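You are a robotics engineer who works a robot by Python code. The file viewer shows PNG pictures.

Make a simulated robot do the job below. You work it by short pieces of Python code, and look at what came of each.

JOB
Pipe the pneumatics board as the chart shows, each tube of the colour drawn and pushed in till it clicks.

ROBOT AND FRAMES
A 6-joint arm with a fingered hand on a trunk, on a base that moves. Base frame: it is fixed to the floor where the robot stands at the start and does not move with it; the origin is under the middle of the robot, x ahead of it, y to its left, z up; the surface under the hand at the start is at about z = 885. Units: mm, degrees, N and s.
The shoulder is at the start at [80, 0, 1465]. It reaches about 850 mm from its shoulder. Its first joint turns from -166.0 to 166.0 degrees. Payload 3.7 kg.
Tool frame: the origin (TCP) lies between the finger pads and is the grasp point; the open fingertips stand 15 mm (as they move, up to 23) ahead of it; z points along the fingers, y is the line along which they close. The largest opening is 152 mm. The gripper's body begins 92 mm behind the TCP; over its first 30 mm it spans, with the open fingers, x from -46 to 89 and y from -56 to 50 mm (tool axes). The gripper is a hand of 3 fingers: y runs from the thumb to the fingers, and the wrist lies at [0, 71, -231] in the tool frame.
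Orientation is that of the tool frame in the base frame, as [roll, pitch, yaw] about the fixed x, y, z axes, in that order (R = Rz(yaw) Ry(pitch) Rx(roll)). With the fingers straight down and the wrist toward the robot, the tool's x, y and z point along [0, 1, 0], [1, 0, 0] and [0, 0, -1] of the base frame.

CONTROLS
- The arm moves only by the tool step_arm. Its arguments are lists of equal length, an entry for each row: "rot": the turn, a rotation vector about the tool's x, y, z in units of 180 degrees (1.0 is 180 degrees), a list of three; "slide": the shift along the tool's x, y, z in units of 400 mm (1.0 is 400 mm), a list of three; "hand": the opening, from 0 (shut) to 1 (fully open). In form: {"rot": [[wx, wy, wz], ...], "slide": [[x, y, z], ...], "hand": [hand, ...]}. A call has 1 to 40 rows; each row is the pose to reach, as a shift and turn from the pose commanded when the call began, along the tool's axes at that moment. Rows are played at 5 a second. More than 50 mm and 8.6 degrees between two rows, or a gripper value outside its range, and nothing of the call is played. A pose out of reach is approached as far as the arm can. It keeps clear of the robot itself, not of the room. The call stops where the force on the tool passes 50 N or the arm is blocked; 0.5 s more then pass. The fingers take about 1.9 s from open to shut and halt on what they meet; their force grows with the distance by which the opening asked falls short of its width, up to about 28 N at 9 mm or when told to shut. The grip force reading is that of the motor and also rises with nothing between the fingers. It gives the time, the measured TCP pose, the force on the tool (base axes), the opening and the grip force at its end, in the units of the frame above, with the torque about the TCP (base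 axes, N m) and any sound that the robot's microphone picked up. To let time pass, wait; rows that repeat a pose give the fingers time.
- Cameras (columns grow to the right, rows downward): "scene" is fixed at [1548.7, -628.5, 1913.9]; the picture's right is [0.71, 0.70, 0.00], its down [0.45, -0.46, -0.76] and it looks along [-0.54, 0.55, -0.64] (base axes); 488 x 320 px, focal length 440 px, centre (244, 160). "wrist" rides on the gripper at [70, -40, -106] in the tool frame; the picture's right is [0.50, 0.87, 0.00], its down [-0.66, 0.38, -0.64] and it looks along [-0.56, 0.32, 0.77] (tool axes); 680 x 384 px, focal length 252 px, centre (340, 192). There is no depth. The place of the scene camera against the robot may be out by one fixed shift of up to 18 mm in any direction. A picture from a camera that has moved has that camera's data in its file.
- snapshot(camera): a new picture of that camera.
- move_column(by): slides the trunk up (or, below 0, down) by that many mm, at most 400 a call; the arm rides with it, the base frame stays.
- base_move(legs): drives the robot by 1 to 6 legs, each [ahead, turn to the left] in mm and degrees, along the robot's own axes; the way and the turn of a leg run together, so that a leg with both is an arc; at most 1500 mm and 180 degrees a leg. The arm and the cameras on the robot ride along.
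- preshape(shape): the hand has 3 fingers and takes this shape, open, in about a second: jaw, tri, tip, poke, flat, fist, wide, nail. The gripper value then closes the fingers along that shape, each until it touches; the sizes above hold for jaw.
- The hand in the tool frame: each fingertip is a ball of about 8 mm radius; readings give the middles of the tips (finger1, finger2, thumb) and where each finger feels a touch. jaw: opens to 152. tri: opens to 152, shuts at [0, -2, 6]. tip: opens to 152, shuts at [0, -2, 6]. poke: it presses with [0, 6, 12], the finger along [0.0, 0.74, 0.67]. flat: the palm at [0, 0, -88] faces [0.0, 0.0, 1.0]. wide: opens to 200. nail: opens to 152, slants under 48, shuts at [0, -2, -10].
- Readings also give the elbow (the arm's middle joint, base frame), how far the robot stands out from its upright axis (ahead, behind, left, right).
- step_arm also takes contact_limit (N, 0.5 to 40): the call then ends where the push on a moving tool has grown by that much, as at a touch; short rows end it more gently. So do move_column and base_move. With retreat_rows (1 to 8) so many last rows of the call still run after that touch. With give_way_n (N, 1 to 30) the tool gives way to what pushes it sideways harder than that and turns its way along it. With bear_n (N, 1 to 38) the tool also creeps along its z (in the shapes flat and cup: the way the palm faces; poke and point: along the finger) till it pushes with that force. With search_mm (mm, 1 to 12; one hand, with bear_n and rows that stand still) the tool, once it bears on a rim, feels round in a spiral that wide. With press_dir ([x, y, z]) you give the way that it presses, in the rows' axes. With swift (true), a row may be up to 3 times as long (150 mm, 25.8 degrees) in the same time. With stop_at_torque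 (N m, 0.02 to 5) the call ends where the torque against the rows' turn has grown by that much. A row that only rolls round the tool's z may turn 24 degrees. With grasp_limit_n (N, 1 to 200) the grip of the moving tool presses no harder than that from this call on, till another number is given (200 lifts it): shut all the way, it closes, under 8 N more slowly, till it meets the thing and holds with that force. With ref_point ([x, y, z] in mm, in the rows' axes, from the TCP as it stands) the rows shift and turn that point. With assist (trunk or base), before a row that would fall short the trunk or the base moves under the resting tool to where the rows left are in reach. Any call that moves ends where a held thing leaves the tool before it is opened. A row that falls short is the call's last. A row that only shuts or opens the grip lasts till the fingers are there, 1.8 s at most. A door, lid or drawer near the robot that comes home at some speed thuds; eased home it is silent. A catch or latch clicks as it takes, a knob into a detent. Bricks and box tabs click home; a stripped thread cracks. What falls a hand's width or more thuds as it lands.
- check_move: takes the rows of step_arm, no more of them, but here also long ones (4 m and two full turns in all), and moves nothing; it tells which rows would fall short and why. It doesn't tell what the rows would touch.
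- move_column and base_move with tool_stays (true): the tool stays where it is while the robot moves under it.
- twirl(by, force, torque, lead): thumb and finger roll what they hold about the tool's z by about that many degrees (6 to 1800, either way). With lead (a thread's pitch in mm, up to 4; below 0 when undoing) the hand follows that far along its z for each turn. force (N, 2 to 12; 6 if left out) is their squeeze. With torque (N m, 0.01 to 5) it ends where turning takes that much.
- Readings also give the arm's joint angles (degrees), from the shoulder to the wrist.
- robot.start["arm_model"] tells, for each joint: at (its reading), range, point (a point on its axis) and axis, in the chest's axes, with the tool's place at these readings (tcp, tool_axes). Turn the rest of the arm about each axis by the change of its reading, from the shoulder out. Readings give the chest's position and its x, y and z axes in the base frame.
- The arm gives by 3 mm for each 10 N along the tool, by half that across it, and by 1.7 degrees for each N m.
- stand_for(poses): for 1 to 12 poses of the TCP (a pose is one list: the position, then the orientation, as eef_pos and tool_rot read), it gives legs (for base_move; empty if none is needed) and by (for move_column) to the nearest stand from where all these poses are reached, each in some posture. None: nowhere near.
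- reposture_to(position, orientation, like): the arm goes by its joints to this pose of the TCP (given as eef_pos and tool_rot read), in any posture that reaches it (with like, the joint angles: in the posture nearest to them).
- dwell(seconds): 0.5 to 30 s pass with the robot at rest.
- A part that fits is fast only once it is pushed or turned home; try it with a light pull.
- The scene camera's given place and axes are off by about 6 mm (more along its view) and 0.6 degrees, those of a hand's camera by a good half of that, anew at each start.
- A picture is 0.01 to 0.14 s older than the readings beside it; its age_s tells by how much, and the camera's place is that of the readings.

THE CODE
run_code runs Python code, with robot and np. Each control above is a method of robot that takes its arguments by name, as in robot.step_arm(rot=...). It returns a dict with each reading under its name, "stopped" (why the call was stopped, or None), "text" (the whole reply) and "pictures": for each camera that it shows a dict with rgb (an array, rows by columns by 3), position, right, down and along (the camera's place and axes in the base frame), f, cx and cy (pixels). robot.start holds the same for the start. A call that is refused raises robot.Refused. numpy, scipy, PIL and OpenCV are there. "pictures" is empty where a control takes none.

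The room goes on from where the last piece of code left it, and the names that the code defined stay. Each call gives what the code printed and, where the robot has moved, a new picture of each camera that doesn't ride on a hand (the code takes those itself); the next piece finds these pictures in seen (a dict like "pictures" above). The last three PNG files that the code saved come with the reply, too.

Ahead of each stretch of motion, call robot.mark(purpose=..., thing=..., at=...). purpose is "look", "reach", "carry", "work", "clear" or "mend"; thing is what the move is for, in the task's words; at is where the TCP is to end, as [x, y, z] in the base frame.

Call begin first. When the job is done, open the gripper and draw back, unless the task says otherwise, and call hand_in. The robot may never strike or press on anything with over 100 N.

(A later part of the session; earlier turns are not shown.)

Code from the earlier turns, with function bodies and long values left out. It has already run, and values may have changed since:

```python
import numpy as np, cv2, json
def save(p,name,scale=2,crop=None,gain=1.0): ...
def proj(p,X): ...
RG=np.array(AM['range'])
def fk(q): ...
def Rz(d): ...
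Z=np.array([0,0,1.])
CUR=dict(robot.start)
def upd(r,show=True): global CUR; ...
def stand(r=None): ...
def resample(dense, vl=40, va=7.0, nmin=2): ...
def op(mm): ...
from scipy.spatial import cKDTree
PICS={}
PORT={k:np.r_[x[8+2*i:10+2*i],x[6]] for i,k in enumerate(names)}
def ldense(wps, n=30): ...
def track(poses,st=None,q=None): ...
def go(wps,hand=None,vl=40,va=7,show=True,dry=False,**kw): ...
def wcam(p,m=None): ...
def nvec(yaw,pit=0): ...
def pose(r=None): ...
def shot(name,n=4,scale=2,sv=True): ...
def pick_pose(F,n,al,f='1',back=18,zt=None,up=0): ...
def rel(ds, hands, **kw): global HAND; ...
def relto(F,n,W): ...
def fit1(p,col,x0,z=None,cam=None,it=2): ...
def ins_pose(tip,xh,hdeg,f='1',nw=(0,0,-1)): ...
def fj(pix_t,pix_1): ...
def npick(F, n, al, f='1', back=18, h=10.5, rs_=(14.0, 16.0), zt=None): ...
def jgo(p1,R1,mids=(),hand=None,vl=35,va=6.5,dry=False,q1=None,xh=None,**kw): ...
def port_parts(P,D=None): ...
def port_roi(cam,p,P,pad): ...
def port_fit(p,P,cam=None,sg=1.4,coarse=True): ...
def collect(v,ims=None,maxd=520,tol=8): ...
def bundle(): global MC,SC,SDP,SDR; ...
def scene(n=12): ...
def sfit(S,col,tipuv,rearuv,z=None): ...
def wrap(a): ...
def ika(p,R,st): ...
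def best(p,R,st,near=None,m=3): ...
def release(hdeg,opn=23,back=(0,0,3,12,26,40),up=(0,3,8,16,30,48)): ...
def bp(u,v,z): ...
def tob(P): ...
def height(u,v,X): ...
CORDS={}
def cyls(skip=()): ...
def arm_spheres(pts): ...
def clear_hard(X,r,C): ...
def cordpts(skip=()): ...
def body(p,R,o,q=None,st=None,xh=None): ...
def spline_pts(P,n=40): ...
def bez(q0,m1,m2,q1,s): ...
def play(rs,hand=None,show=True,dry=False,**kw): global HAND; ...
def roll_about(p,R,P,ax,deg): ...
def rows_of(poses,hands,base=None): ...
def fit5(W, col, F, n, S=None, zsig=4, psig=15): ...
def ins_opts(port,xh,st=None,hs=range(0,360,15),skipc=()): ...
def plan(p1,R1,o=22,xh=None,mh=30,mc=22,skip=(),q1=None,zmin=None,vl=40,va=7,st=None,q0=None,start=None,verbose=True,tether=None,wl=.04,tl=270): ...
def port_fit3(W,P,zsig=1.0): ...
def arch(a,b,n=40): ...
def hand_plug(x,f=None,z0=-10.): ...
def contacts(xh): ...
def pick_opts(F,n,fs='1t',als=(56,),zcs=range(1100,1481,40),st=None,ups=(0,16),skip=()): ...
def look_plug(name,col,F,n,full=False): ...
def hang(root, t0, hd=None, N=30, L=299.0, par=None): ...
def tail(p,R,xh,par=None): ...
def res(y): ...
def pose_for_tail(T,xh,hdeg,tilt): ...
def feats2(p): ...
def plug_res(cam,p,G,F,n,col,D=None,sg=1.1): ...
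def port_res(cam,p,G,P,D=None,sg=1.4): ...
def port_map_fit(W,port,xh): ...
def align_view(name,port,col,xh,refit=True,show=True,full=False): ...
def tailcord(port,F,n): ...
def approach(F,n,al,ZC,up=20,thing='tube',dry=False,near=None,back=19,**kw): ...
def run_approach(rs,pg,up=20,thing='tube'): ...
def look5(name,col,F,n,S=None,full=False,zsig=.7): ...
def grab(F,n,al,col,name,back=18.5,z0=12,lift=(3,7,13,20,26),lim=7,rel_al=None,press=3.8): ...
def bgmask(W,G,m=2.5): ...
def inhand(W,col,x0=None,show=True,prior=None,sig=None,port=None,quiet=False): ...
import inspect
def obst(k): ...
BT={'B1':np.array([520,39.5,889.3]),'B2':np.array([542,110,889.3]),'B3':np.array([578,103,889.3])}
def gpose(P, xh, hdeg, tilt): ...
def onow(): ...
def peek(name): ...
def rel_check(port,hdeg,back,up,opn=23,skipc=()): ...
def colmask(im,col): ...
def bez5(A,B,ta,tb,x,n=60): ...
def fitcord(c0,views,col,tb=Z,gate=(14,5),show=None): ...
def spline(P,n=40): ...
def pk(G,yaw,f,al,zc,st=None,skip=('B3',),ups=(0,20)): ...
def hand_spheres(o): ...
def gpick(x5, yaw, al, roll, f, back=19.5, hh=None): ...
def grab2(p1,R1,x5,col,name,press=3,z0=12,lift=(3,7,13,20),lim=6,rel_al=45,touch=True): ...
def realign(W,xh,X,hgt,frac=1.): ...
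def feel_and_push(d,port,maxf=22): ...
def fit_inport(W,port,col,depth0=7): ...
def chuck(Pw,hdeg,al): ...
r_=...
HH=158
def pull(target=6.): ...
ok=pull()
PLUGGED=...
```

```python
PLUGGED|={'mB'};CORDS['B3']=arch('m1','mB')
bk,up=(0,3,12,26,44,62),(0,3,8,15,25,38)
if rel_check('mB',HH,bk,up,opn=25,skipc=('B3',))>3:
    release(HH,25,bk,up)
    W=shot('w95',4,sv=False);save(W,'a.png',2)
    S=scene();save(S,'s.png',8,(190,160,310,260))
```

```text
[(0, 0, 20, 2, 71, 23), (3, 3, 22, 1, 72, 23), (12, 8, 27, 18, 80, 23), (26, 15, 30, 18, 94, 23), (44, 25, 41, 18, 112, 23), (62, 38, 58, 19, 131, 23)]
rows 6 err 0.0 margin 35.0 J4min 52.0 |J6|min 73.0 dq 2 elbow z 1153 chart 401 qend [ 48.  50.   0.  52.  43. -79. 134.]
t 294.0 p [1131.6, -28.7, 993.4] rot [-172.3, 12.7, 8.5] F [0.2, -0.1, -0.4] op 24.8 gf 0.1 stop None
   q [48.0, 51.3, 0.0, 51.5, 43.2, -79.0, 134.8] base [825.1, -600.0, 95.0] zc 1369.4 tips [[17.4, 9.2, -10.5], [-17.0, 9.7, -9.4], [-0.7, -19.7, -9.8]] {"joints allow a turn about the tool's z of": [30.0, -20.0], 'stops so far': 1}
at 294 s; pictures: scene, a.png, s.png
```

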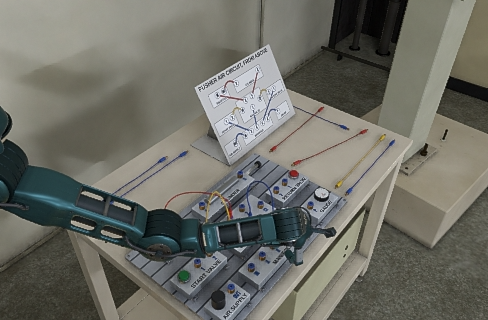

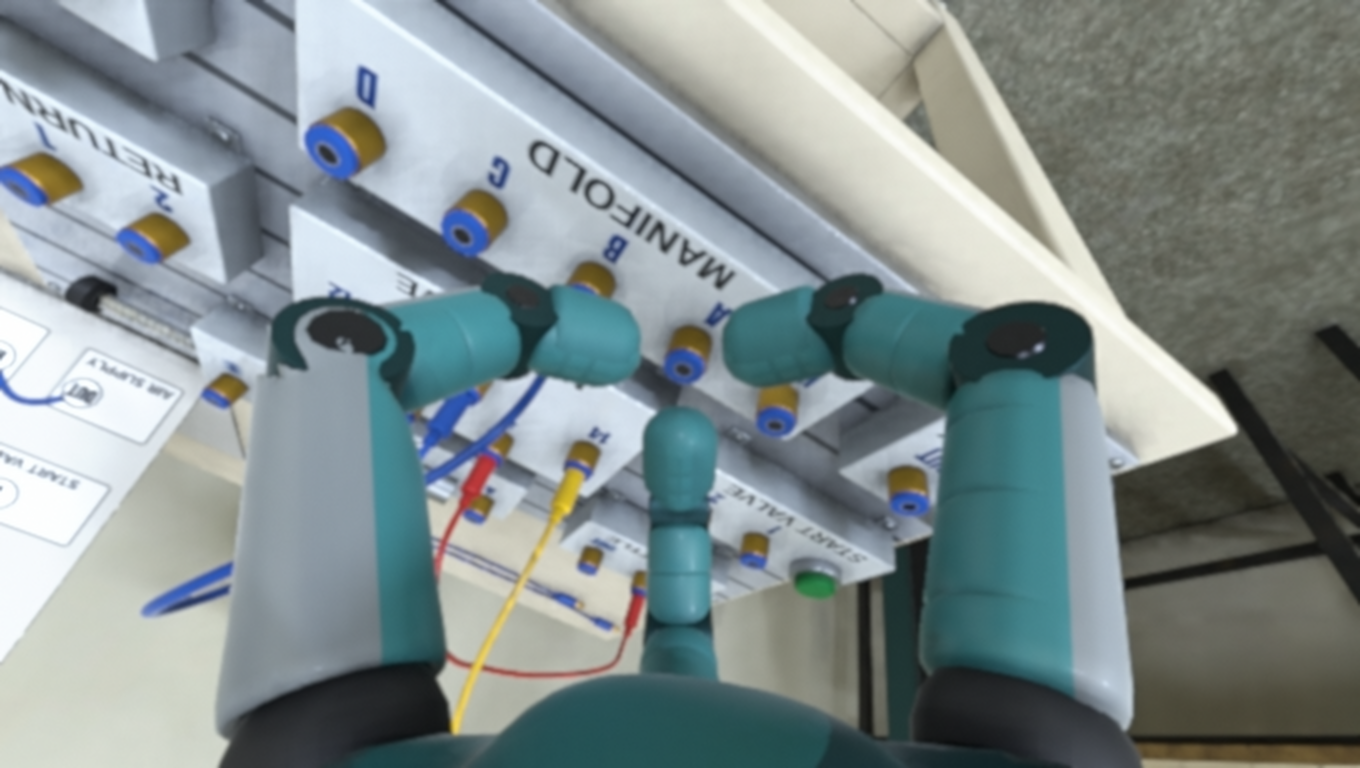

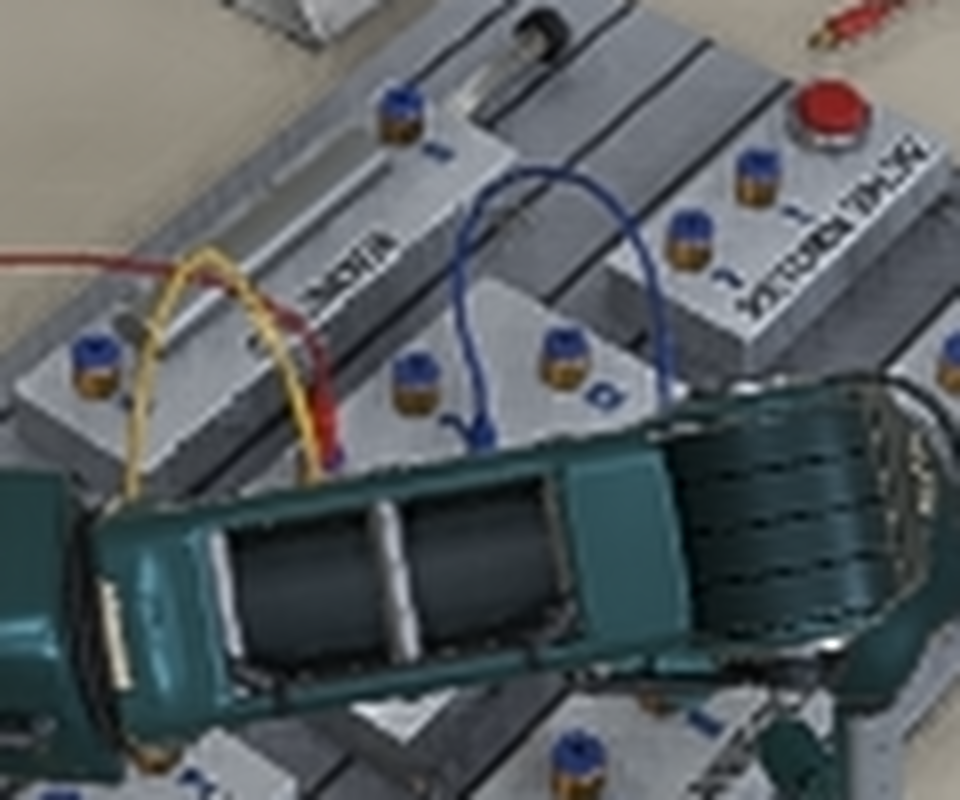

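```python
def colmask_c(W,col):
    m=colmask(W['f32'],col);cam=wcam(W) if 'tp' in W else W
    vv,uu=np.nonzero(m);P=np.c_[uu,vv]+.5;keep=np.ones(len(P),bool)
    for k,Q in PORT.items():
        for z,rr in ((-2,11),)+(((10,8),(20,8)) if k in PLUGGED else ()):
            c=Q+Z*z;dep=(c-cam['position'])@cam['along']
            if dep>20: keep&=np.linalg.norm(P-proj(cam,c),axis=1)>rr*cam['f']/dep*1.1+1
    m2=np.zeros_like(m);m2[vv[keep],uu[keep]]=True;return m2
src=inspect.getsource(fitcord).replace("m=colmask(W['f32'],col)","m=colmask_c(W,col)");exec(src)
c0=arch('m1','mB');c0[:,1]+=(c0[:,2]-974)*.3
CORDS['B3']=fitcord(c0,[S,PICS['w95']],'blue',gate=(25,10,5),show='a.png');print(CORDS['B3'][::5].round())
for k in ('B1','B2'):
    print(k);pick_opts(BT[k],nvec(95.5),fs='1',als=(59,),zcs=range(1200,1481,40))
for al in (35,55):
  for zc in (1240,1320,1400,1480):
    print('st1',al,zc);ins_opts('st1',np.array([0,-4,20,al,0.]),st=stand()[:3]+(zc,),hs=range(120,200,10))
for yaw in (180,190,200):
    print(yaw,[(zc,r_[0].round().astype(int).tolist(),np.round(r_[1:5]).tolist()) for zc in range(1360,1481,40) if (r_:=pk([712,-248],yaw,'1',59,zc,skip=())) is not None])
```

```text
[[ 972.   10.  974.]
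 [ 958.   16.  992.]
 [ 941.   31. 1019.]
 [ 941.   45. 1046.]
 [ 963.   51. 1064.]
 [1000.   45. 1070.]
 [1040.   26. 1058.]
 [1069.    3. 1023.]]
B1
1 59 1200 [-21, 49, 0, 72, 29, -99, 81] fing -0.0 body 58.0 arm 59.0 cord 96.0
1 59 1240 [-21, 46, 0, 69, 29, -94, 78] fing -0.0 body 58.0 arm 86.0 cord 100.0
1 59 1280 [-21, 44, 0, 64, 29, -88, 75] fing -0.0 body 58.0 arm 117.0 cord 110.0
1 59 1320 [-21, 43, 0, 57, 29, -81, 71] fing -0.0 body 58.0 arm 143.0 cord 125.0
1 59 1360 [-21, 43, 0, 47, 30, -73, 66] fing -0.0 body 58.0 arm 170.0 cord 144.0
1 59 1400 [-21, 47, 0, 32, 33, -62, 59] fing -0.0 body 58.0 arm 197.0 cord 164.0
B2
1 59 1200 [-16, 62, 0, 44, 30, -88, 70] fing -0.0 body 58.0 arm 106.0 cord 77.0
1 59 1240 [-16, 60, 0, 38, 31, -82, 66] fing -0.0 body 58.0 arm 127.0 cord 95.0
1 59 1280 [-16, 62, 0, 25, 32, -72, 60] fing -0.0 body 58.0 arm 165.0 cord 129.0
st1 35 1240
st1 35 1320
160 [59, 15, 0, 109, 66, -101, 156] hard 8.0 2 open 6.0 other 8.0 cord 12.0
170 [58, 20, 0, 102, 69, -107, 151] hard 4.0 2 open 2.0 other 4.0 cord 6.0
st1 35 1400
130 [58, -4, 0, 115, 51, -71, 160] hard 4.0 11 open 5.0 other 23.0 cord 27.0
140 [60, 1, 0, 110, 57, -79, 153] hard 9.0 11 open 10.0 other 18.0 cord 22.0
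150 [60, 6, 0, 103, 61, -87, 147] hard 9.0 11 open 10.0 other 13.0 cord 16.0
160 [59, 11, 0, 97, 64, -94, 141] hard 8.0 2 open 6.0 other 8.0 cord 12.0
170 [58, 16, 0, 90, 65, -100, 136] hard 4.0 2 open 2.0 other 4.0 cord 6.0
180 [56, 21, 0, 82, 66, -107, 130] hard 2.0 3 open -0.0 other 2.0 cord 0.0
st1 35 1480
120 [56, -10, 0, 103, 51, -51, 153] hard -2.0 11 open -2.0 other 24.0 cord 33.0
130 [58, -5, 0, 99, 57, -61, 144] hard 4.0 11 open 5.0 other 23.0 cord 27.0
140 [60, 0, 0, 93, 61, -70, 138] hard 9.0 11 open 10.0 other 18.0 cord 22.0
150 [60, 5, 0, 87, 63, -79, 132] hard 9.0 11 open 10.0 other 13.0 cord 16.0
160 [59, 11, 0, 80, 64, -86, 126] hard 8.0 2 open 6.0 other 8.0 cord 12.0
170 [58, 16, 0, 72, 64, -93, 120] hard 4.0 2 open 2.0 other 4.0 cord 6.0
180 [56, 22, 0, 63, 62, -99, 114] hard 2.0 3 open -0.0 other 2.0 cord 0.0
190 [53, 27, 0, 54, 60, -103, 106] hard 1.0 3 open 1.0 other 1.0 cord -5.0
st1 55 1240
st1 55 1320
150 [66, 10, 0, 102, 79, -91, 158] hard -5.0 13 open -4.0 other 9.0 cord 21.0
160 [64, 16, 0, 93, 82, -98, 154] hard -4.0 12 open -4.0 other 10.0 cord 15.0
170 [62, 22, 0, 84, 83, -105, 150] hard -4.0 12 open -4.0 other 7.0 cord 11.0
180 [59, 27, 0, 75, 84, -111, 145] hard -4.0 12 open -3.0 other 4.0 cord 6.0
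st1 55 1400
120 [66, -10, 0, 107, 74, -59, 150] hard -6.0 14 open -5.0 other -3.0 cord 37.0
130 [68, -4, 0, 101, 77, -70, 147] hard -6.0 14 open -4.0 other -4.0 cord 32.0
140 [68, 2, 0, 94, 78, -79, 144] hard -6.0 14 open -4.0 other -4.0 cord 26.0
150 [66, 9, 0, 86, 80, -88, 141] hard -5.0 13 open -4.0 other 9.0 cord 21.0
160 [64, 15, 0, 77, 80, -95, 137] hard -4.0 12 open -4.0 other 10.0 cord 15.0
170 [62, 22, 0, 67, 79, -102, 132] hard -4.0 12 open -4.0 other 7.0 cord 11.0
180 [59, 29, 0, 55, 77, -108, 126] hard -4.0 12 open -3.0 other 4.0 cord 6.0
st1 55 1480
120 [66, -8, 0, 87, 85, -56, 130] hard -6.0 14 open -5.0 other -3.0 cord 37.0
130 [68, -2, 0, 81, 84, -67, 128] hard -6.0 14 open -4.0 other -4.0 cord 32.0
140 [68, 5, 0, 73, 82, -76, 126] hard -6.0 14 open -4.0 other -4.0 cord 26.0
150 [66, 12, 0, 63, 81, -84, 122] hard -5.0 13 open -4.0 other 9.0 cord 21.0
160 [64, 20, 0, 51, 79, -91, 117] hard -4.0 12 open -4.0 other 10.0 cord 15.0
170 [62, 30, 0, 34, 75, -96, 108] hard -4.0 12 open -4.0 other 7.0 cord 11.0
180 []
190 []
200 []
at 294 s; pictures: a.png
```

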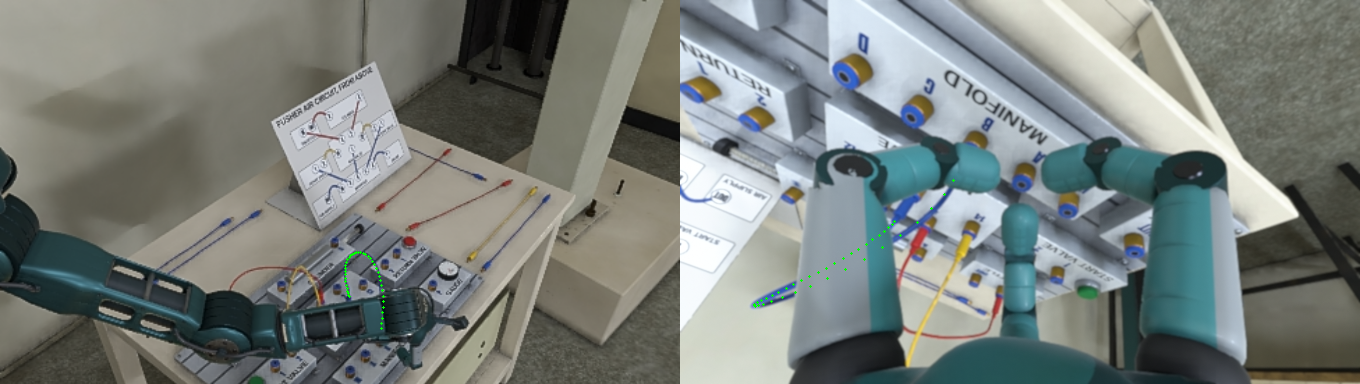

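```python
s0=stand();hv=Rz(s0[2])@[1,0,0]
for back in (0,50,100,150,200):
    st=(s0[0]-hv[0]*back,s0[1]-hv[1]*back,s0[2],1400)
    o=[]
    for yaw in (170,180,190,200):
        b=None
        for zc in range(1360,1481,20):
            r_=pk([712,-245],yaw,'1',59,zc,st,skip=())
            if r_ is None: continue
            sc=min(r_[0][3]-22,(r_[0][5]+113)*2)
            if b is None or sc>b[0]: b=(round(sc),zc,r_[0][[3,5,6]].round().tolist(),round(r_[4]))
        o.append((yaw,b))
    print(back,o)
    FF='1'
    for port,hs in (('st1',(150,165)),('mA',(135,150,165)),('mIN',(150,165)),('aOUT',(150,165,180))):
        oo=[]
        for hd in hs:
            zz=[zc for zc in range(1240,1481,20) if all(best(*ins_pose(PORT[port]+[0,0,u],np.array([0,-4,20,al,0.]),hd),st[:3]+(zc,)) is not None for u in (-13,25) for al in (35,52))]
            oo.append((hd,zz[:1]+zz[-1:]))
        print('    ',port,oo)
    print('     B1',[zc for zc in range(1100,1481,40) if pk(BT['B1']-nvec(95.5)*19.5,95.5,'1',59,zc,st) is not None],'B2',[zc for zc in range(1100,1481,40) if pk(BT['B2']-nvec(95.5)*19.5,95.5,'1',59,zc,st) is not None])
```

```text
0 [(170, None), (180, None), (190, None), (200, None)]
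     st1 [(150, [1320, 1480]), (165, [1280, 1480])]
     mA [(135, [1320, 1460]), (150, [1240, 1380]), (165, [1240, 1260])]
     mIN [(150, [1240, 1420]), (165, [1240, 1320])]
     aOUT [(150, [1260, 1460]), (165, [1260, 1380]), (180, [])]
     B1 [1140, 1180, 1220, 1260, 1300, 1340, 1380] B2 [1100, 1140, 1180, 1220, 1260]
50 [(170, None), (180, None), (190, None), (200, None)]
     st1 [(150, [1340, 1480]), (165, [1280, 1480])]
     mA [(135, [1320, 1420]), (150, [1240, 1320]), (165, [])]
     mIN [(150, [1240, 1380]), (165, [1240, 1260])]
     aOUT [(150, [1240, 1420]), (165, [1240, 1360]), (180, [])]
     B1 [1100, 1140, 1180, 1220, 1260, 1300] B2 []
100 [(170, None), (180, None), (190, None), (200, None)]
     st1 [(150, [1340, 1480]), (165, [1260, 1460])]
     mA [(135, [1300, 1360]), (150, [1240, 1260]), (165, [])]
     mIN [(150, [1240, 1320]), (165, [])]
     aOUT [(150, [1240, 1400]), (165, [1240, 1300]), (180, [])]
     B1 [] B2 []
150 [(170, (4, 1480, [26.0, -98.0, -28.0], 38)), (180, (5, 1460, [27.0, -102.0, -35.0], 31)), (190, None), (200, None)]
     st1 [(150, [1320, 1480]), (165, [1240, 1420])]
     mA [(135, [1260, 1300]), (150, []), (165, [])]
     mIN [(150, [1240, 1240]), (165, [])]
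     aOUT [(150, [1240, 1360]), (165, [1240, 1240]), (180, [])]
     B1 [] B2 []
200 [(170, None), (180, None), (190, None), (200, None)]
     st1 [(150, [1320, 1440]), (165, [1240, 1360])]
     mA [(135, []), (150, []), (165, [])]
     mIN [(150, []), (165, [])]
     aOUT [(150, [1240, 1300]), (165, []), (180, [])]
     B1 [] B2 []
at 294 s; pictures: none, as the robot has not moved
```

```python
xg=np.array([0,-4.5,20,50,0.]);FF='1'
for zc in (1390,1440):
  st=stand()[:3]+(zc,);print('zc',zc)
  for P in ([640,30,1040],[750,-100,1090],[835,-230,1085],[910,-220,1040]):
    o=[]
    for yaw in (75,45,15,-10):
      for pit in (40,20,0,-30,-60):
        p_,R_=gpose(P,xg,yaw+180,-90-pit);q=best(p_,R_,st,[10,20,0,90,20,-90,120])
        if q is not None and q[5]<0: o.append((yaw,pit,q[[3,4,5,6]].round().astype(int).tolist()))
    print(P,o)
```

```text
zc 1390
[640, 30, 1040] [(75, 40, [96, -7, -46, 80]), (75, 20, [100, 6, -72, 82]), (75, 0, [93, 18, -92, 89]), (75, -30, [62, 36, -103, 96]), (45, 40, [71, -50, -58, 130]), (45, 20, [82, -25, -71, 120]), (45, 0, [84, -4, -83, 120]), (45, -30, [70, 26, -91, 124]), (15, 20, [37, -45, -72, 161]), (15, 0, [60, -24, -79, 152]), (15, -30, [72, 8, -83, 152]), (15, -60, [67, 41, -79, 152])]
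[750, -100, 1090] [(75, 40, [135, 5, -61, 68]), (75, 20, [140, 14, -95, 78]), (45, 40, [121, -42, -74, 111]), (45, 20, [129, -21, -94, 108]), (15, 40, [95, -61, -91, 134]), (15, 20, [108, -43, -100, 132]), (15, 0, [116, -22, -110, 136]), (15, -60, [111, 50, -107, 164]), (-10, 40, [66, -65, -103, 154]), (-10, 20, [85, -51, -107, 153]), (-10, 0, [101, -35, -111, 155])]
[835, -230, 1085] [(45, 40, [144, -48, -75, 120]), (15, 40, [127, -64, -98, 130]), (15, 20, [140, -46, -108, 126]), (-10, 40, [109, -70, -111, 139])]
[910, -220, 1040] [(75, 40, [136, 61, -85, 3]), (45, 40, [137, -24, -44, 99]), (15, 40, [125, -56, -81, 132]), (15, 20, [138, -33, -91, 123]), (-10, 40, [108, -64, -97, 142]), (-10, 20, [124, -47, -103, 139]), (-10, 0, [135, -26, -110, 140]), (-10, -60, [130, 56, -111, 161])]
zc 1440
[640, 30, 1040] [(75, 40, [87, -8, -35, 82]), (75, 20, [93, 7, -63, 81]), (75, 0, [88, 19, -83, 86]), (75, -30, [55, 36, -96, 91]), (45, 40, [59, -56, -51, 141]), (45, 20, [74, -27, -62, 125]), (45, 0, [78, -4, -74, 120]), (45, -30, [65, 26, -84, 120]), (15, 0, [52, -25, -70, 156]), (15, -30, [67, 9, -75, 151]), (15, -60, [60, 43, -72, 146])]
[750, -100, 1090] [(75, 40, [126, 5, -48, 67]), (75, 20, [133, 14, -83, 74]), (75, 0, [130, 26, -109, 86]), (45, 40, [113, -45, -66, 119]), (45, 20, [123, -21, -84, 112]), (45, 0, [125, 0, -101, 114]), (15, 40, [87, -61, -86, 143]), (15, 20, [102, -42, -93, 139]), (15, 0, [112, -21, -101, 140]), (15, -30, [117, 14, -107, 149]), (15, -60, [107, 49, -101, 157]), (-10, 40, [55, -63, -98, 164]), (-10, 20, [79, -50, -101, 160]), (-10, 0, [97, -33, -104, 160]), (-10, -30, [115, -3, -104, 168])]
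[835, -230, 1085] [(75, 40, [139, 48, -52, 18]), (45, 40, [134, -51, -67, 130]), (15, 40, [118, -63, -93, 140]), (15, 20, [133, -44, -99, 135]), (15, 0, [143, -20, -108, 134]), (-10, 40, [101, -67, -107, 149]), (-10, 20, [118, -53, -110, 149]), (-10, -60, [140, 48, -106, 168])]
[910, -220, 1040] [(75, 40, [125, 62, -80, -7]), (75, 20, [137, 47, -96, 26]), (45, 40, [127, -30, -34, 106]), (45, 20, [139, 5, -63, 83]), (45, 0, [143, 22, -97, 86]), (15, 40, [115, -58, -74, 142]), (15, 20, [130, -33, -80, 130]), (15, 0, [138, -7, -93, 123]), (-10, 40, [99, -63, -93, 152]), (-10, 20, [116, -46, -95, 148]), (-10, 0, [129, -24, -99, 145]), (-10, -30, [135, 15, -105, 148]), (-10, -60, [124, 53, -104, 152])]
at 294 s; pictures: none, as the robot has not moved
```

```python
FF='1';F=BT['B2'].copy();n=nvec(95.5)
print(RG)
rs,pg=approach(F,n,59,1235,up=20,dry=True,back=19.5,mc=30)
```

```text
[[-164.  164.]
 [ -66.  124.]
 [   0.    0.]
 [   2.  147.]
 [-164.  164.]
 [-115.   55.]
 [-172.  172.]]
cost 18.9 q1 [-16.  61.   0.  42.  30. -86.  68.] rows 20
 p [[1132, -24, 994], [1095, 26, 1061], [1035, 64, 1094], [960, 90, 1101], [877, 106, 1091], [790, 110, 1071], [704, 108, 1049], [622, 102, 1037], [543, 102, 1044]]
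 hard [51, 76, 111, 132, 134, 144, 143, 126, 87, 39, 30, 43] cord [47, 33, 29, 30, 36, 55, 91, 136, 159, 174, 181, 195] tether 0
rows 20 err 0.0 margin 20.0 J4min 42.0 |J6|min 81.0 dq 4 elbow z 1186 chart 26 qend [-16.  61.   0.  42.  30. -86.  68.]
at 294 s; pictures: none, as the robot has not moved
```

```python
run_approach(rs,pg,20,'blue tube end')
W,F,n=look_plug('w96','blue',F,n,full=True)
```

```text
rows 20 err 0.0 margin 20.0 J4min 42.0 |J6|min 81.0 dq 4 elbow z 1186 chart 26 qend [-16.  61.   0.  42.  30. -86.  68.]
t 298.5 p [542.6, 99.6, 1044.2] rot [163.4, -26.4, 129.6] F [0.6, 0.2, 0.0] op 21.0 gf 0.0 stop None
   q [-15.7, 61.8, 0.0, 40.4, 30.7, -85.5, 67.7] base [825.1, -600.0, 95.0] zc 1369.3 tips [[16.1, 10.7, -9.7], [-17.0, 9.5, -9.4], [-0.5, -19.2, -8.5]] {"joints allow a turn about the tool's z of": [90.0, -20.0], 'stops so far': 1}
t 300.6 p [541.6, 98.5, 909.9] rot [163.4, -26.4, 129.6] F [0.4, -0.7, 0.6] op 21.0 gf 0.1 stop None
   q [-15.8, 61.7, 0.0, 40.2, 30.7, -85.2, 67.5] base [825.1, -600.0, 95.0] zc 1237.8 tips [[16.1, 10.7, -9.7], [-17.0, 9.5, -9.4], [-0.5, -19.2, -8.5]] {'stops so far': 1}
 plug [549.9 112.1  91.5]
tips (along,left,up) [[-1.3, 8.2, 38.9], [-25.0, -9.0, 23.6], [-27.0, 24.0, 22.8]]
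at 301 s; pictures: scene, a.png
```

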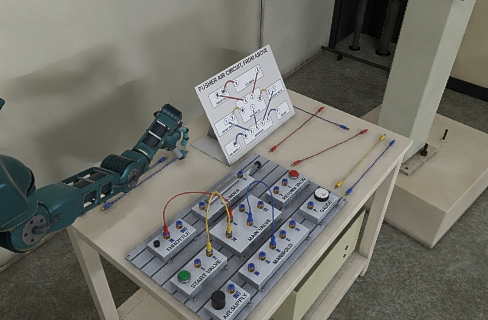

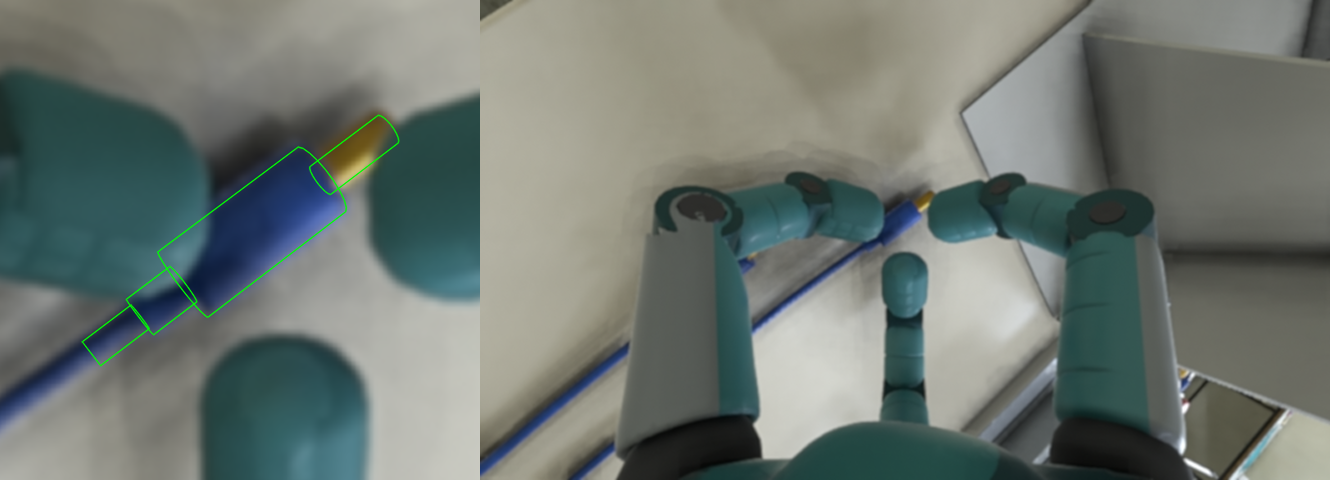

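```python
xh=grab(F,n,59,'blue','w97',back=19.5,press=4.5,lim=6,rel_al=52,lift=(3,7,13,20))
```

```text
rows 8 err 0.0 margin 31.0 J4min 40.0 |J6|min 81.0 dq 1 elbow z 1093 chart 92 qend [-16.  59.   0.  40.  30. -81.  70.]
tips (along,left,up) [[3.8, -1.7, 21.2], [-21.2, -17.2, 5.9], [-21.4, 17.3, 6.0]]
  stopped in row 7:  [-0.4, 0.9, 0.7]
t 304.1 p [552.4, 104.5, 889.2] rot [162.8, -26.5, 125.5] F [0.4, 0.5, 6.2] op 12.3 gf 6.0 stop None
   q [-15.7, 60.8, 0.0, 37.7, 29.1, -80.0, 69.4] base [825.1, -600.0, 95.0] zc 1238.1 tips [[9.1, 4.9, -11.8], [-11.3, 6.4, -10.8], [0.5, -15.2, -9.3]] {'mean force': [0.88, -0.3, 6.1], 'touch': [[4.3, 1.2, -5.1], [-10.5, -0.3, -4.1], [-5.9, -8.7, -4.2]], "joints allow a turn about the tool's z of": [90.0, -10.0], 'stops so far': 1}
tips (along,left,up) [[-5.2, -1.0, 16.6], [-19.1, -12.5, 7.0], [-18.8, 12.1, 5.3]]
touch [[-6.8, -0.2, 7.8], [-17.9, -6.3, -0.1], [-18.1, 3.2, -0.2]]
t 305.4 p [549.8, 104.3, 905.3] rot [163.0, -26.5, 125.4] F [-1.1, 0.8, 0.5] op 11.0 gf 4.3 stop None
   q [-15.7, 60.9, 0.0, 41.0, 29.1, -83.0, 71.0] base [825.1, -600.0, 95.0] zc 1237.9 tips [[10.3, 5.3, -9.8], [-11.3, 6.4, -10.8], [-0.2, -14.3, -10.4]] {'touch': [[5.6, 2.5, -1.9], [-9.3, 0.0, -3.9], [-5.1, -9.1, -4.4]], "joints allow a turn about the tool's z of": [90.0, -10.0], 'stops so far': 1}
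in hand [-0.7 -2.6 19.7 48.1  0. ] tip [13.2  6.9 13.1]
 tips(along,lat,up) [[-5.8, 0.1, 14.8], [-20.0, 11.9, 3.4], [-20.2, -11.6, 2.7]] touch [[-4.6, 0.0, 5.3], [-16.4, 5.3, -2.7], [-17.5, -4.7, -2.9]]
at 305 s; pictures: scene, a.png
```

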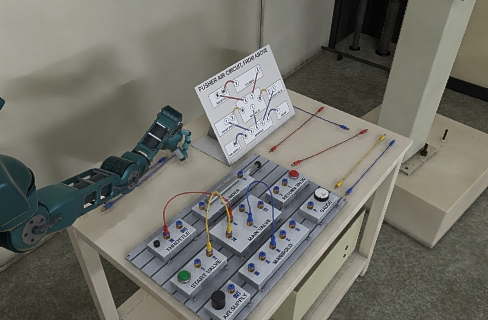

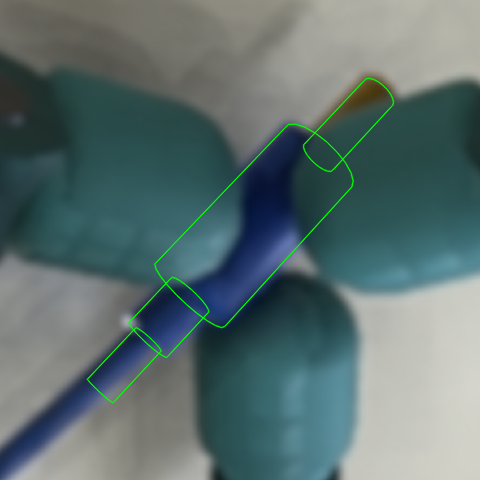

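```python
def pathclear(rs,st,q0,o=12,xh=None,skip=()):
    Q,E=track(rs,st,q0);KD=cKDTree(cordpts(skip));C=cyls();out=[]
    for (p,R),q in zip(rs,Q):
        X,r_=body(p,R,o,q,st,xh);out.append((round(clear_hard(X,r_,C).min()),round((KD.query(X)[0]-r_).min())))
    print(' hard',[a for a,b in out]);print(' cord',[b for a,b in out]);print(' J4',Q[:,3].min().round(),Q[:,3].max().round(),'J6',Q[:,5].min().round(),Q[:,5].max().round(),'J7',Q[:,6].min().round(),Q[:,6].max().round(),'err',E.max().round(1),'rows',len(rs));return Q
xc=xh.copy();xc[3]=45;xc[4]=0;xc[0]=0
p0,R0=pose();s0=stand();stA=s0[:3]+(s0[3]+70,);stB=s0[:3]+(s0[3]+205,)
wA=[gpose([620,45,985],xc,255,-92),gpose([700,-55,980],xc,228,-98)]
rsA=resample(ldense([(p0+[0,0,70],R0)]+wA),40,7);QA=pathclear(rsA,stA,CUR['joint angles'],xh=xh)
HH=155;pI,RI=ins_pose(PORT['st1']+[0,0,22],xc,HH)
wB=[gpose([755,-150,1105],xc,210,-102),gpose([825,-255,1085],xc,197,-100),gpose([915,-245,1045],xc,185,-66),gpose([962,-208,1010],xc,168,-28),(pI,RI)]
rsB=resample(ldense([(wA[-1][0]+[0,0,135],wA[-1][1])]+wB),40,7);QB=pathclear(rsB,stB,QA[-1],xh=xh)
```

```text
hard [63, 72, 91, 90, 83, 74, 70, 70, 71]
 cord [121, 105, 106, 113, 122, 130, 112, 103, 99]
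 J4 55.0 115.0 J6 -91.0 -87.0 J7 76.0 111.0 err 0.0 rows 9
 hard [189, 168, 149, 136, 129, 124, 109, 100, 93, 87, 85, 86, 89, 86, 79, 70, 61, 53, 46, 40, 33, 27, 23, 21]
 cord [122, 109, 100, 92, 94, 94, 87, 80, 75, 72, 73, 76, 65, 57, 53, 37, 23, 12, 9, 12, 15, 16, 18, 19]
 J4 90.0 146.0 J6 -106.0 -90.0 J7 114.0 142.0 err 0.0 rows 24
at 305 s; pictures: none, as the robot has not moved
```

```python
wB=[gpose([755,-150,1100],xc,208,-106),gpose([825,-250,1080],xc,190,-112),gpose([920,-240,1040],xc,180,-68),gpose([965,-208,1008],xc,166,-28),(pI,RI)]
rsB=resample(ldense([(wA[-1][0]+[0,0,135],wA[-1][1])]+wB),40,7);QB=pathclear(rsB,stB,QA[-1],xh=xh)
robot.mark(purpose='carry',thing='blue tube end to start valve port 1',at=(pI-[0,0,34]).tolist())
upd(robot.move_column(by=70),False)
r=go(wA,grasp_limit_n=13);assert not r['stopped']
upd(robot.move_column(by=135))
W=shot('w98',8,sv=False);xh=inhand(W,'blue',xh);contacts(xh)
S=scene();save(S,'s.png',5,(60,90,260,270))
```

```text
hard [189, 169, 149, 133, 125, 115, 98, 91, 85, 81, 79, 80, 82, 86, 85, 77, 69, 60, 53, 46, 39, 33, 27, 23, 21]
 cord [122, 108, 99, 89, 86, 82, 74, 69, 64, 62, 62, 66, 71, 61, 54, 50, 35, 21, 12, 9, 13, 16, 17, 18, 19]
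 J4 90.0 141.0 J6 -104.0 -90.0 J7 114.0 143.0 err 0.0 rows 25
rows 9 err 0.0 margin 24.0 J4min 56.0 |J6|min 87.0 dq 17 elbow z 992 chart 57 qend [-26.  18.   0. 115. -14. -91. 111.]
t 309.1 p [699.3, -52.9, 980.5] rot [146.7, -43.7, 91.4] F [-0.7, 0.4, 0.1] op 10.7 gf 8.8 stop None
   q [-25.3, 18.7, 0.0, 114.5, -13.2, -90.6, 110.7] base [825.1, -600.0, 95.0] zc 1305.4 tips [[9.0, 4.8, -10.9], [-11.2, 6.3, -10.7], [-0.2, -14.3, -10.4]] {'touch': [[4.0, 2.7, -2.9], [-9.8, 0.4, -6.3], [-5.3, -9.1, -6.3]], "joints allow a turn about the tool's z of": [50.0, -30.0], 'stops so far': 1}
t 311.3 p [699.6, -54.0, 1114.8] rot [146.5, -43.7, 91.7] F [0.3, -0.2, 0.0] op 11.0 gf 8.7 stop None
   q [-25.4, 18.5, 0.0, 114.0, -13.3, -90.1, 110.9] base [825.1, -600.0, 95.0] zc 1443.5 tips [[9.0, 4.8, -10.9], [-11.0, 6.0, -11.6], [0.1, -14.2, -11.3]] {'touch': [[3.8, 2.3, -3.3], [-9.0, 1.0, -9.0], [-4.6, -9.6, -6.0]], 'stops so far': 1}
in hand [-0.1 -2.  20.4 44.1  0.9] tip [12.   7.4 14.6]
 tips(along,lat,up) [[-9.1, -0.4, 15.0], [-21.0, 10.8, 3.5], [-21.5, -12.2, 2.9]] touch [[-7.6, 0.0, 5.6], [-19.8, 5.5, 1.1], [-18.8, -5.9, -2.1]]
at 311 s; pictures: scene, a.png, s.png
```

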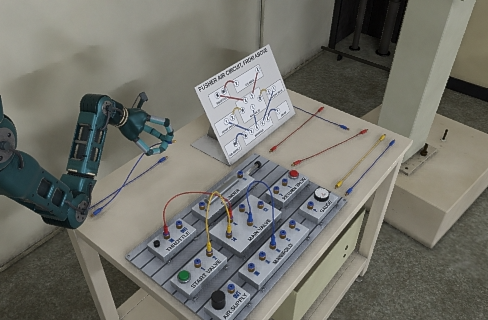

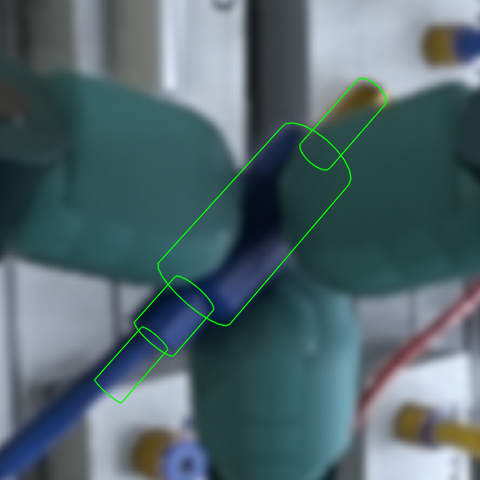

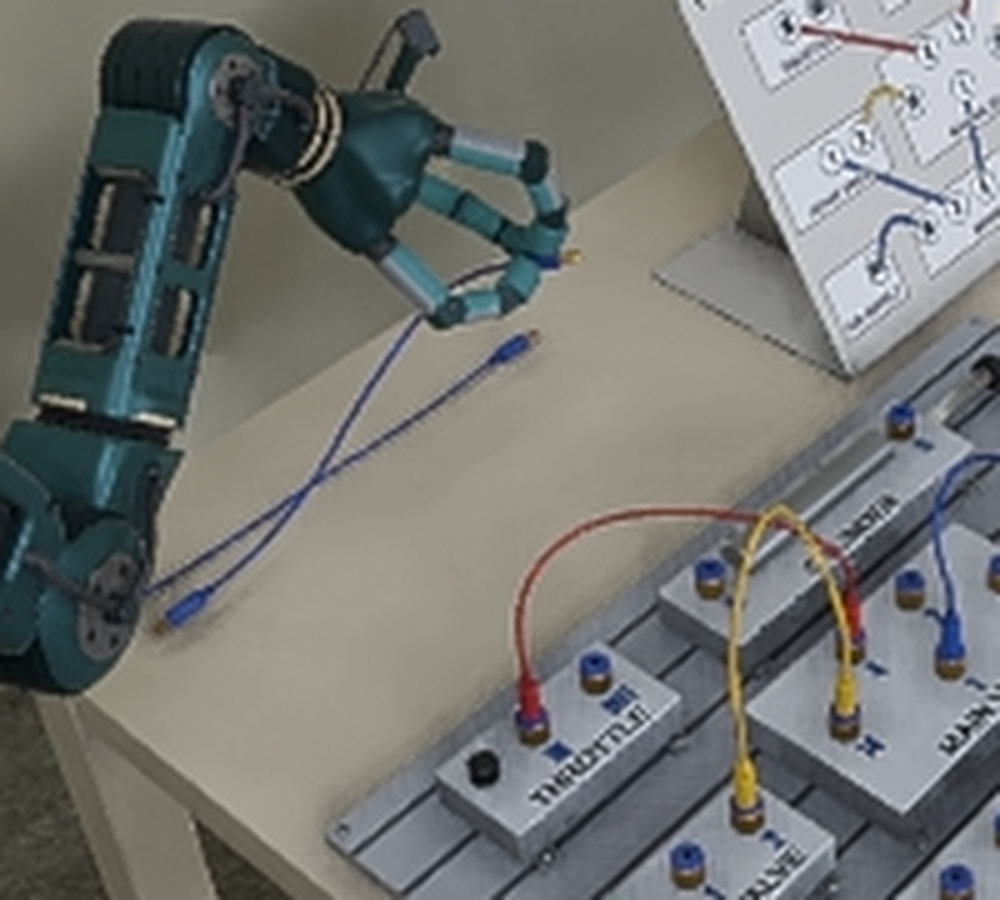

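```python
xc=xh.copy();pI,RI=ins_pose(PORT['st1']+[0,0,22],xc,HH);xc[0]=0;xc[4]=0
wB=[gpose([755,-145,1100],xc,208,-106),gpose([825,-240,1080],xc,190,-112),gpose([920,-235,1040],xc,180,-68),gpose([965,-206,1008],xc,166,-28),(pI,RI)]
rsB=resample(ldense([pose()]+wB),40,7);QB=pathclear(rsB,stand(),CUR['joint angles'],xh=xh)
assert QB[:,3].max()<144
r=play(rsB,grasp_limit_n=20);assert not r['stopped']
W,xh,X,d=align_view('w99','st1','blue',xh,full=True)
```

```text
hard [189, 170, 150, 133, 123, 114, 95, 88, 83, 79, 77, 78, 81, 86, 84, 76, 67, 59, 52, 45, 39, 33, 27, 23, 21]
 cord [122, 108, 98, 87, 84, 77, 68, 63, 59, 58, 59, 64, 70, 58, 52, 48, 33, 19, 10, 7, 11, 15, 16, 17, 18]
 J4 90.0 140.0 J6 -103.0 -90.0 J7 114.0 143.0 err 0.0 rows 25
rows 25 err 0.0 margin 7.0 J4min 90.0 |J6|min 90.0 dq 10 elbow z 1101 chart 226 qend [ 62.  10.   0.  90.  71. -90. 139.]
t 316.9 p [975.8, -194.7, 987.3] rot [-152.9, 36.5, 15.7] F [0.7, 0.8, 0.0] op 10.0 gf 13.9 stop None
   q [61.9, 10.4, 0.0, 89.9, 71.4, -90.2, 139.6] base [825.1, -600.0, 95.0] zc 1443.5 tips [[7.4, 5.1, -10.9], [-10.5, 5.6, -11.3], [0.1, -14.2, -11.3]] {'touch': [[1.9, 1.9, -4.2], [-10.5, 1.5, -6.4], [-5.0, -8.7, -5.0]], "joints allow a turn about the tool's z of": [30.0, -50.0], 'stops so far': 1}
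in hand [-0.2 -3.5 19.5 46.4  1.4] tip [11.3  7.2 14.3]
 tips(along,lat,up) [[-8.6, 0.7, 15.2], [-19.7, 10.3, 5.0], [-20.7, -12.1, 4.5]] touch [[-8.6, 0.6, 5.9], [-17.9, 6.7, -0.0], [-17.4, -4.9, -1.3]]
 port [ 974.1 -195.4  942.2] 0.11 map [ 974.3 -195.   942.6] tip-port [ 1.1  1.3 24.5] n [ 0.03  -0.02  -0.999] eef-cam [ 0.1 -0.7  0.9]
at 317 s; pictures: scene, a.png
```

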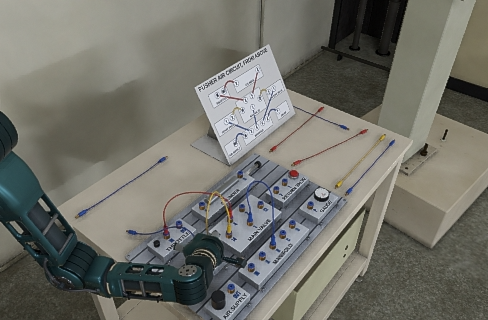

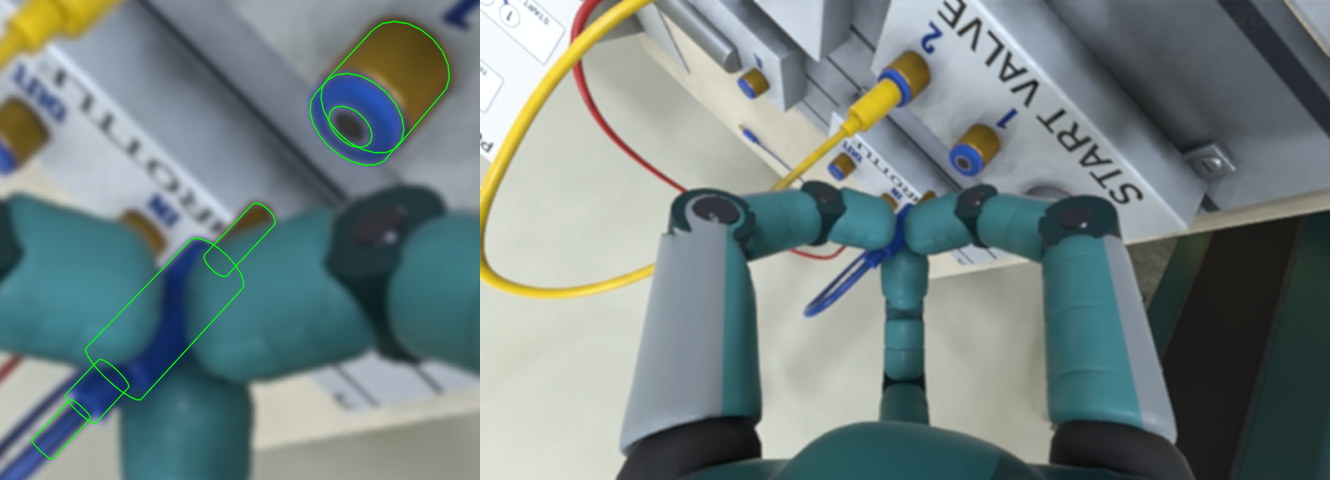

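```python
x_prev=xh.copy()
r=rel([[-d[0],-d[1],-9],[-d[0],-d[1],-(d[2]-6)]],[0,0])
W,xh,X,d=align_view('w100','st1','blue',xh)
```

```text
t 317.8 p [974.1, -195.9, 967.1] rot [-153.1, 36.4, 15.6] F [-0.5, -0.2, 0.4] op 10.0 gf 13.9 stop None
   q [62.0, 10.0, 0.0, 86.3, 71.4, -89.0, 135.8] base [825.1, -600.0, 95.0] zc 1443.6 tips [[7.4, 5.1, -10.9], [-10.5, 5.6, -11.3], [0.1, -14.2, -11.3]] {'touch': [[1.8, 1.7, -4.1], [-9.8, 1.3, -6.5], [-5.3, -9.6, -4.4]], "joints allow a turn about the tool's z of": [30.0, -50.0], 'stops so far': 1}
in hand [-0.3 -2.9 20.1 44.9  0.9] tip [11.7  6.9 14.8]
 tips(along,lat,up) [[-9.5, 0.9, 14.9], [-20.4, 10.4, 4.4], [-21.2, -12.0, 3.9]] touch [[-9.3, 0.7, 5.4], [-18.1, 6.3, -0.1], [-17.9, -5.4, -2.7]]
 port [ 974.3 -195.3  943. ] 0.13 map [ 974.3 -195.   942.6] tip-port [-0.1  0.5  4.7] n [ 0.013 -0.001 -1.   ] eef-cam [-0.5 -0.6 -0.6]
at 318 s; pictures: scene, a.png
```

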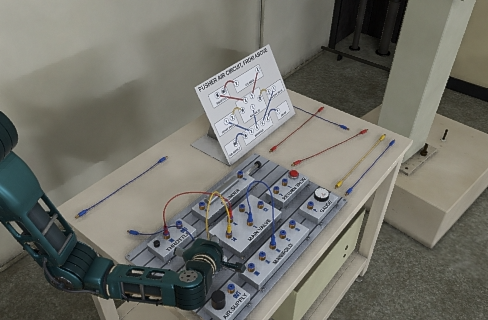

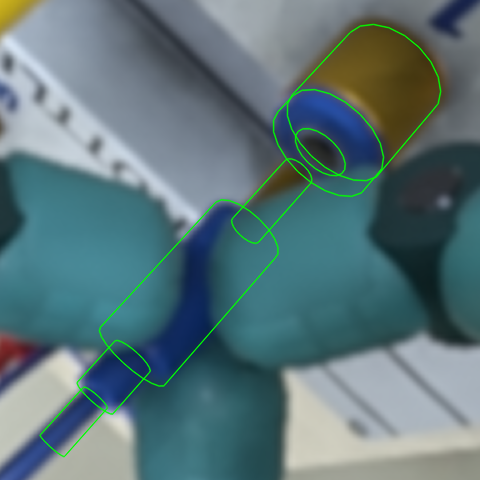

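```python
ok=feel_and_push(np.array([-.5,.5,4.7]),'st1');print(ok)
W=peek('w101')
```

```text
t 319.8 p [976.6, -195.1, 957.8] rot [-153.2, 36.3, 15.5] F [0.8, -0.6, -3.5] op 9.6 gf 20.3 stop stopped in row 7: the force on the tool changed by as much as was asked; the commanded pose now lies on the row's line, as far along as the tool got
   q [62.1, 10.3, 0.0, 83.6, 71.4, -88.3, 133.4] base [825.1, -600.0, 95.0] zc 1443.3 tips [[7.7, 4.3, -11.4], [-10.9, 6.4, -12.0], [0.1, -14.2, -11.3]] {'touch': [[1.6, 2.4, -3.8], [-10.3, 1.2, -6.6], [-5.2, -8.8, -4.5]], "joints allow a turn about the tool's z of": [30.0, -50.0], 'stops so far': 1, 'stopped in row 7': "the force on the tool changed by as much as was asked; the commanded pose now lies on the row's line, as far along as the tool got"}
  depth 6.5
t 321.9 p [975.4, -197.0, 949.4] rot [-152.5, 36.3, 15.9] F [-1.3, -0.7, 14.0] op 10.3 gf 20.2 stop None
   q [62.1, 10.6, 0.0, 81.2, 71.9, -87.6, 131.2] base [825.1, -600.0, 95.0] zc 1442.1 tips [[7.1, 3.7, -12.7], [-10.9, 6.4, -12.0], [0.1, -14.2, -11.3]] {'touch': [[1.0, 1.2, -6.4], [-9.6, 1.0, -6.7], [-5.4, -8.9, -5.1]], "joints allow a turn about the tool's z of": [30.0, -50.0], 'heard': 'snap', 'stops so far': 1}
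  depth 13.7 heard snap [0.03, -0.02, 0.04]
True
at 322 s; pictures: scene, a.png
```

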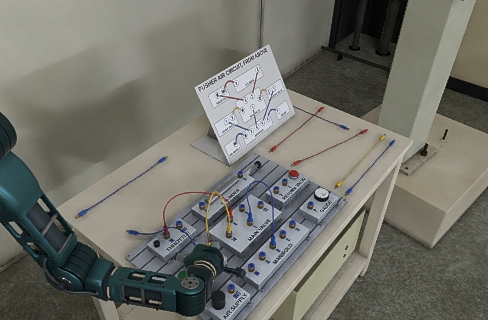

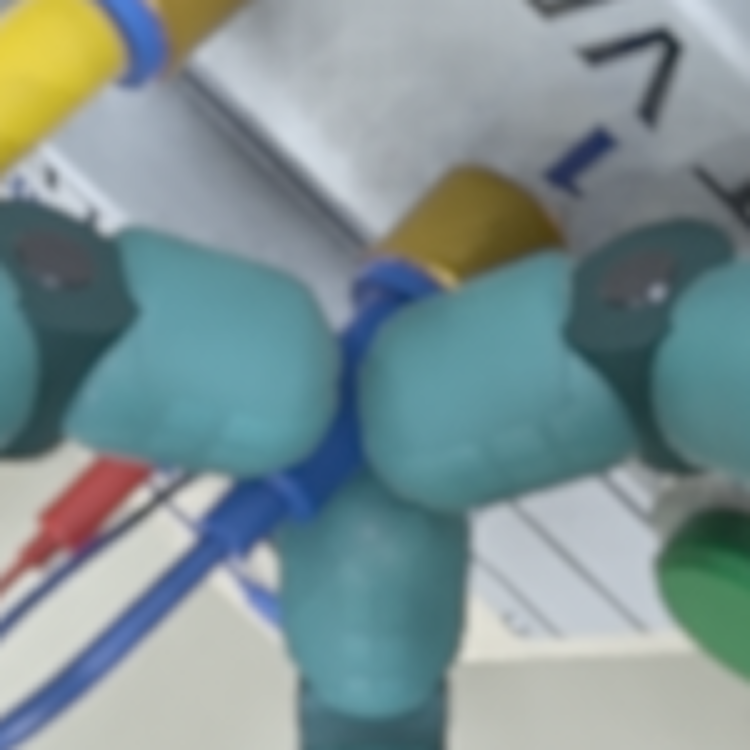

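```python
ok=pull()
bk,up=(0,0,3,10,20,30),(1.5,6,12,22,36,54)
if ok:
    PLUGGED|={'st1'}
    if rel_check('st1',HH,bk,up,opn=21)>-4:
        release(HH,21,bk,up)
        S=scene(16);save(S,'s.png',8,(110,190,230,280))
```

```text
t 323.0 p [975.1, -196.1, 949.7] rot [-153.2, 36.3, 15.4] F [1.3, -0.5, -4.7] op 9.4 gf 20.0 stop None
   q [62.0, 10.2, 0.0, 82.5, 71.4, -87.8, 132.2] base [825.1, -600.0, 95.0] zc 1443.8 tips [[7.0, 4.0, -12.5], [-10.9, 6.4, -12.0], [0.1, -14.2, -11.3]] {'touch': [[2.0, 1.5, -5.3], [-10.1, 0.6, -7.6], [-5.0, -8.6, -4.5]], "joints allow a turn about the tool's z of": [30.0, -50.0], 'stops so far': 1}
  pull holds 4.7 N
[(0, 1.5, 2, 11, 14, 2), (0, 6, 5, 11, 13, 2), (3, 12, 11, 11, 17, 2), (10, 22, 14, 15, 25, 2), (20, 36, 11, 14, 37, 2), (30, 54, 22, 14, 50, 2)]
rows 6 err 0.0 margin 20.0 J4min 82.0 |J6|min 88.0 dq 3 elbow z 1114 chart 447 qend [ 67.  13.   0.  90.  72. -95. 140.]
t 326.1 p [1001.9, -208.1, 1004.7] rot [-153.0, 36.4, 15.6] F [-0.4, 1.2, 0.4] op 20.5 gf 0.2 stop None
   q [65.9, 13.3, 0.0, 89.7, 72.2, -94.7, 140.9] base [825.1, -600.0, 95.0] zc 1443.2 tips [[16.6, 9.5, -9.9], [-15.9, 8.6, -10.3], [-0.6, -18.8, -9.6]] {"joints allow a turn about the tool's z of": [30.0, -40.0], 'stops so far': 1}
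at 326 s; pictures: scene, s.png
```

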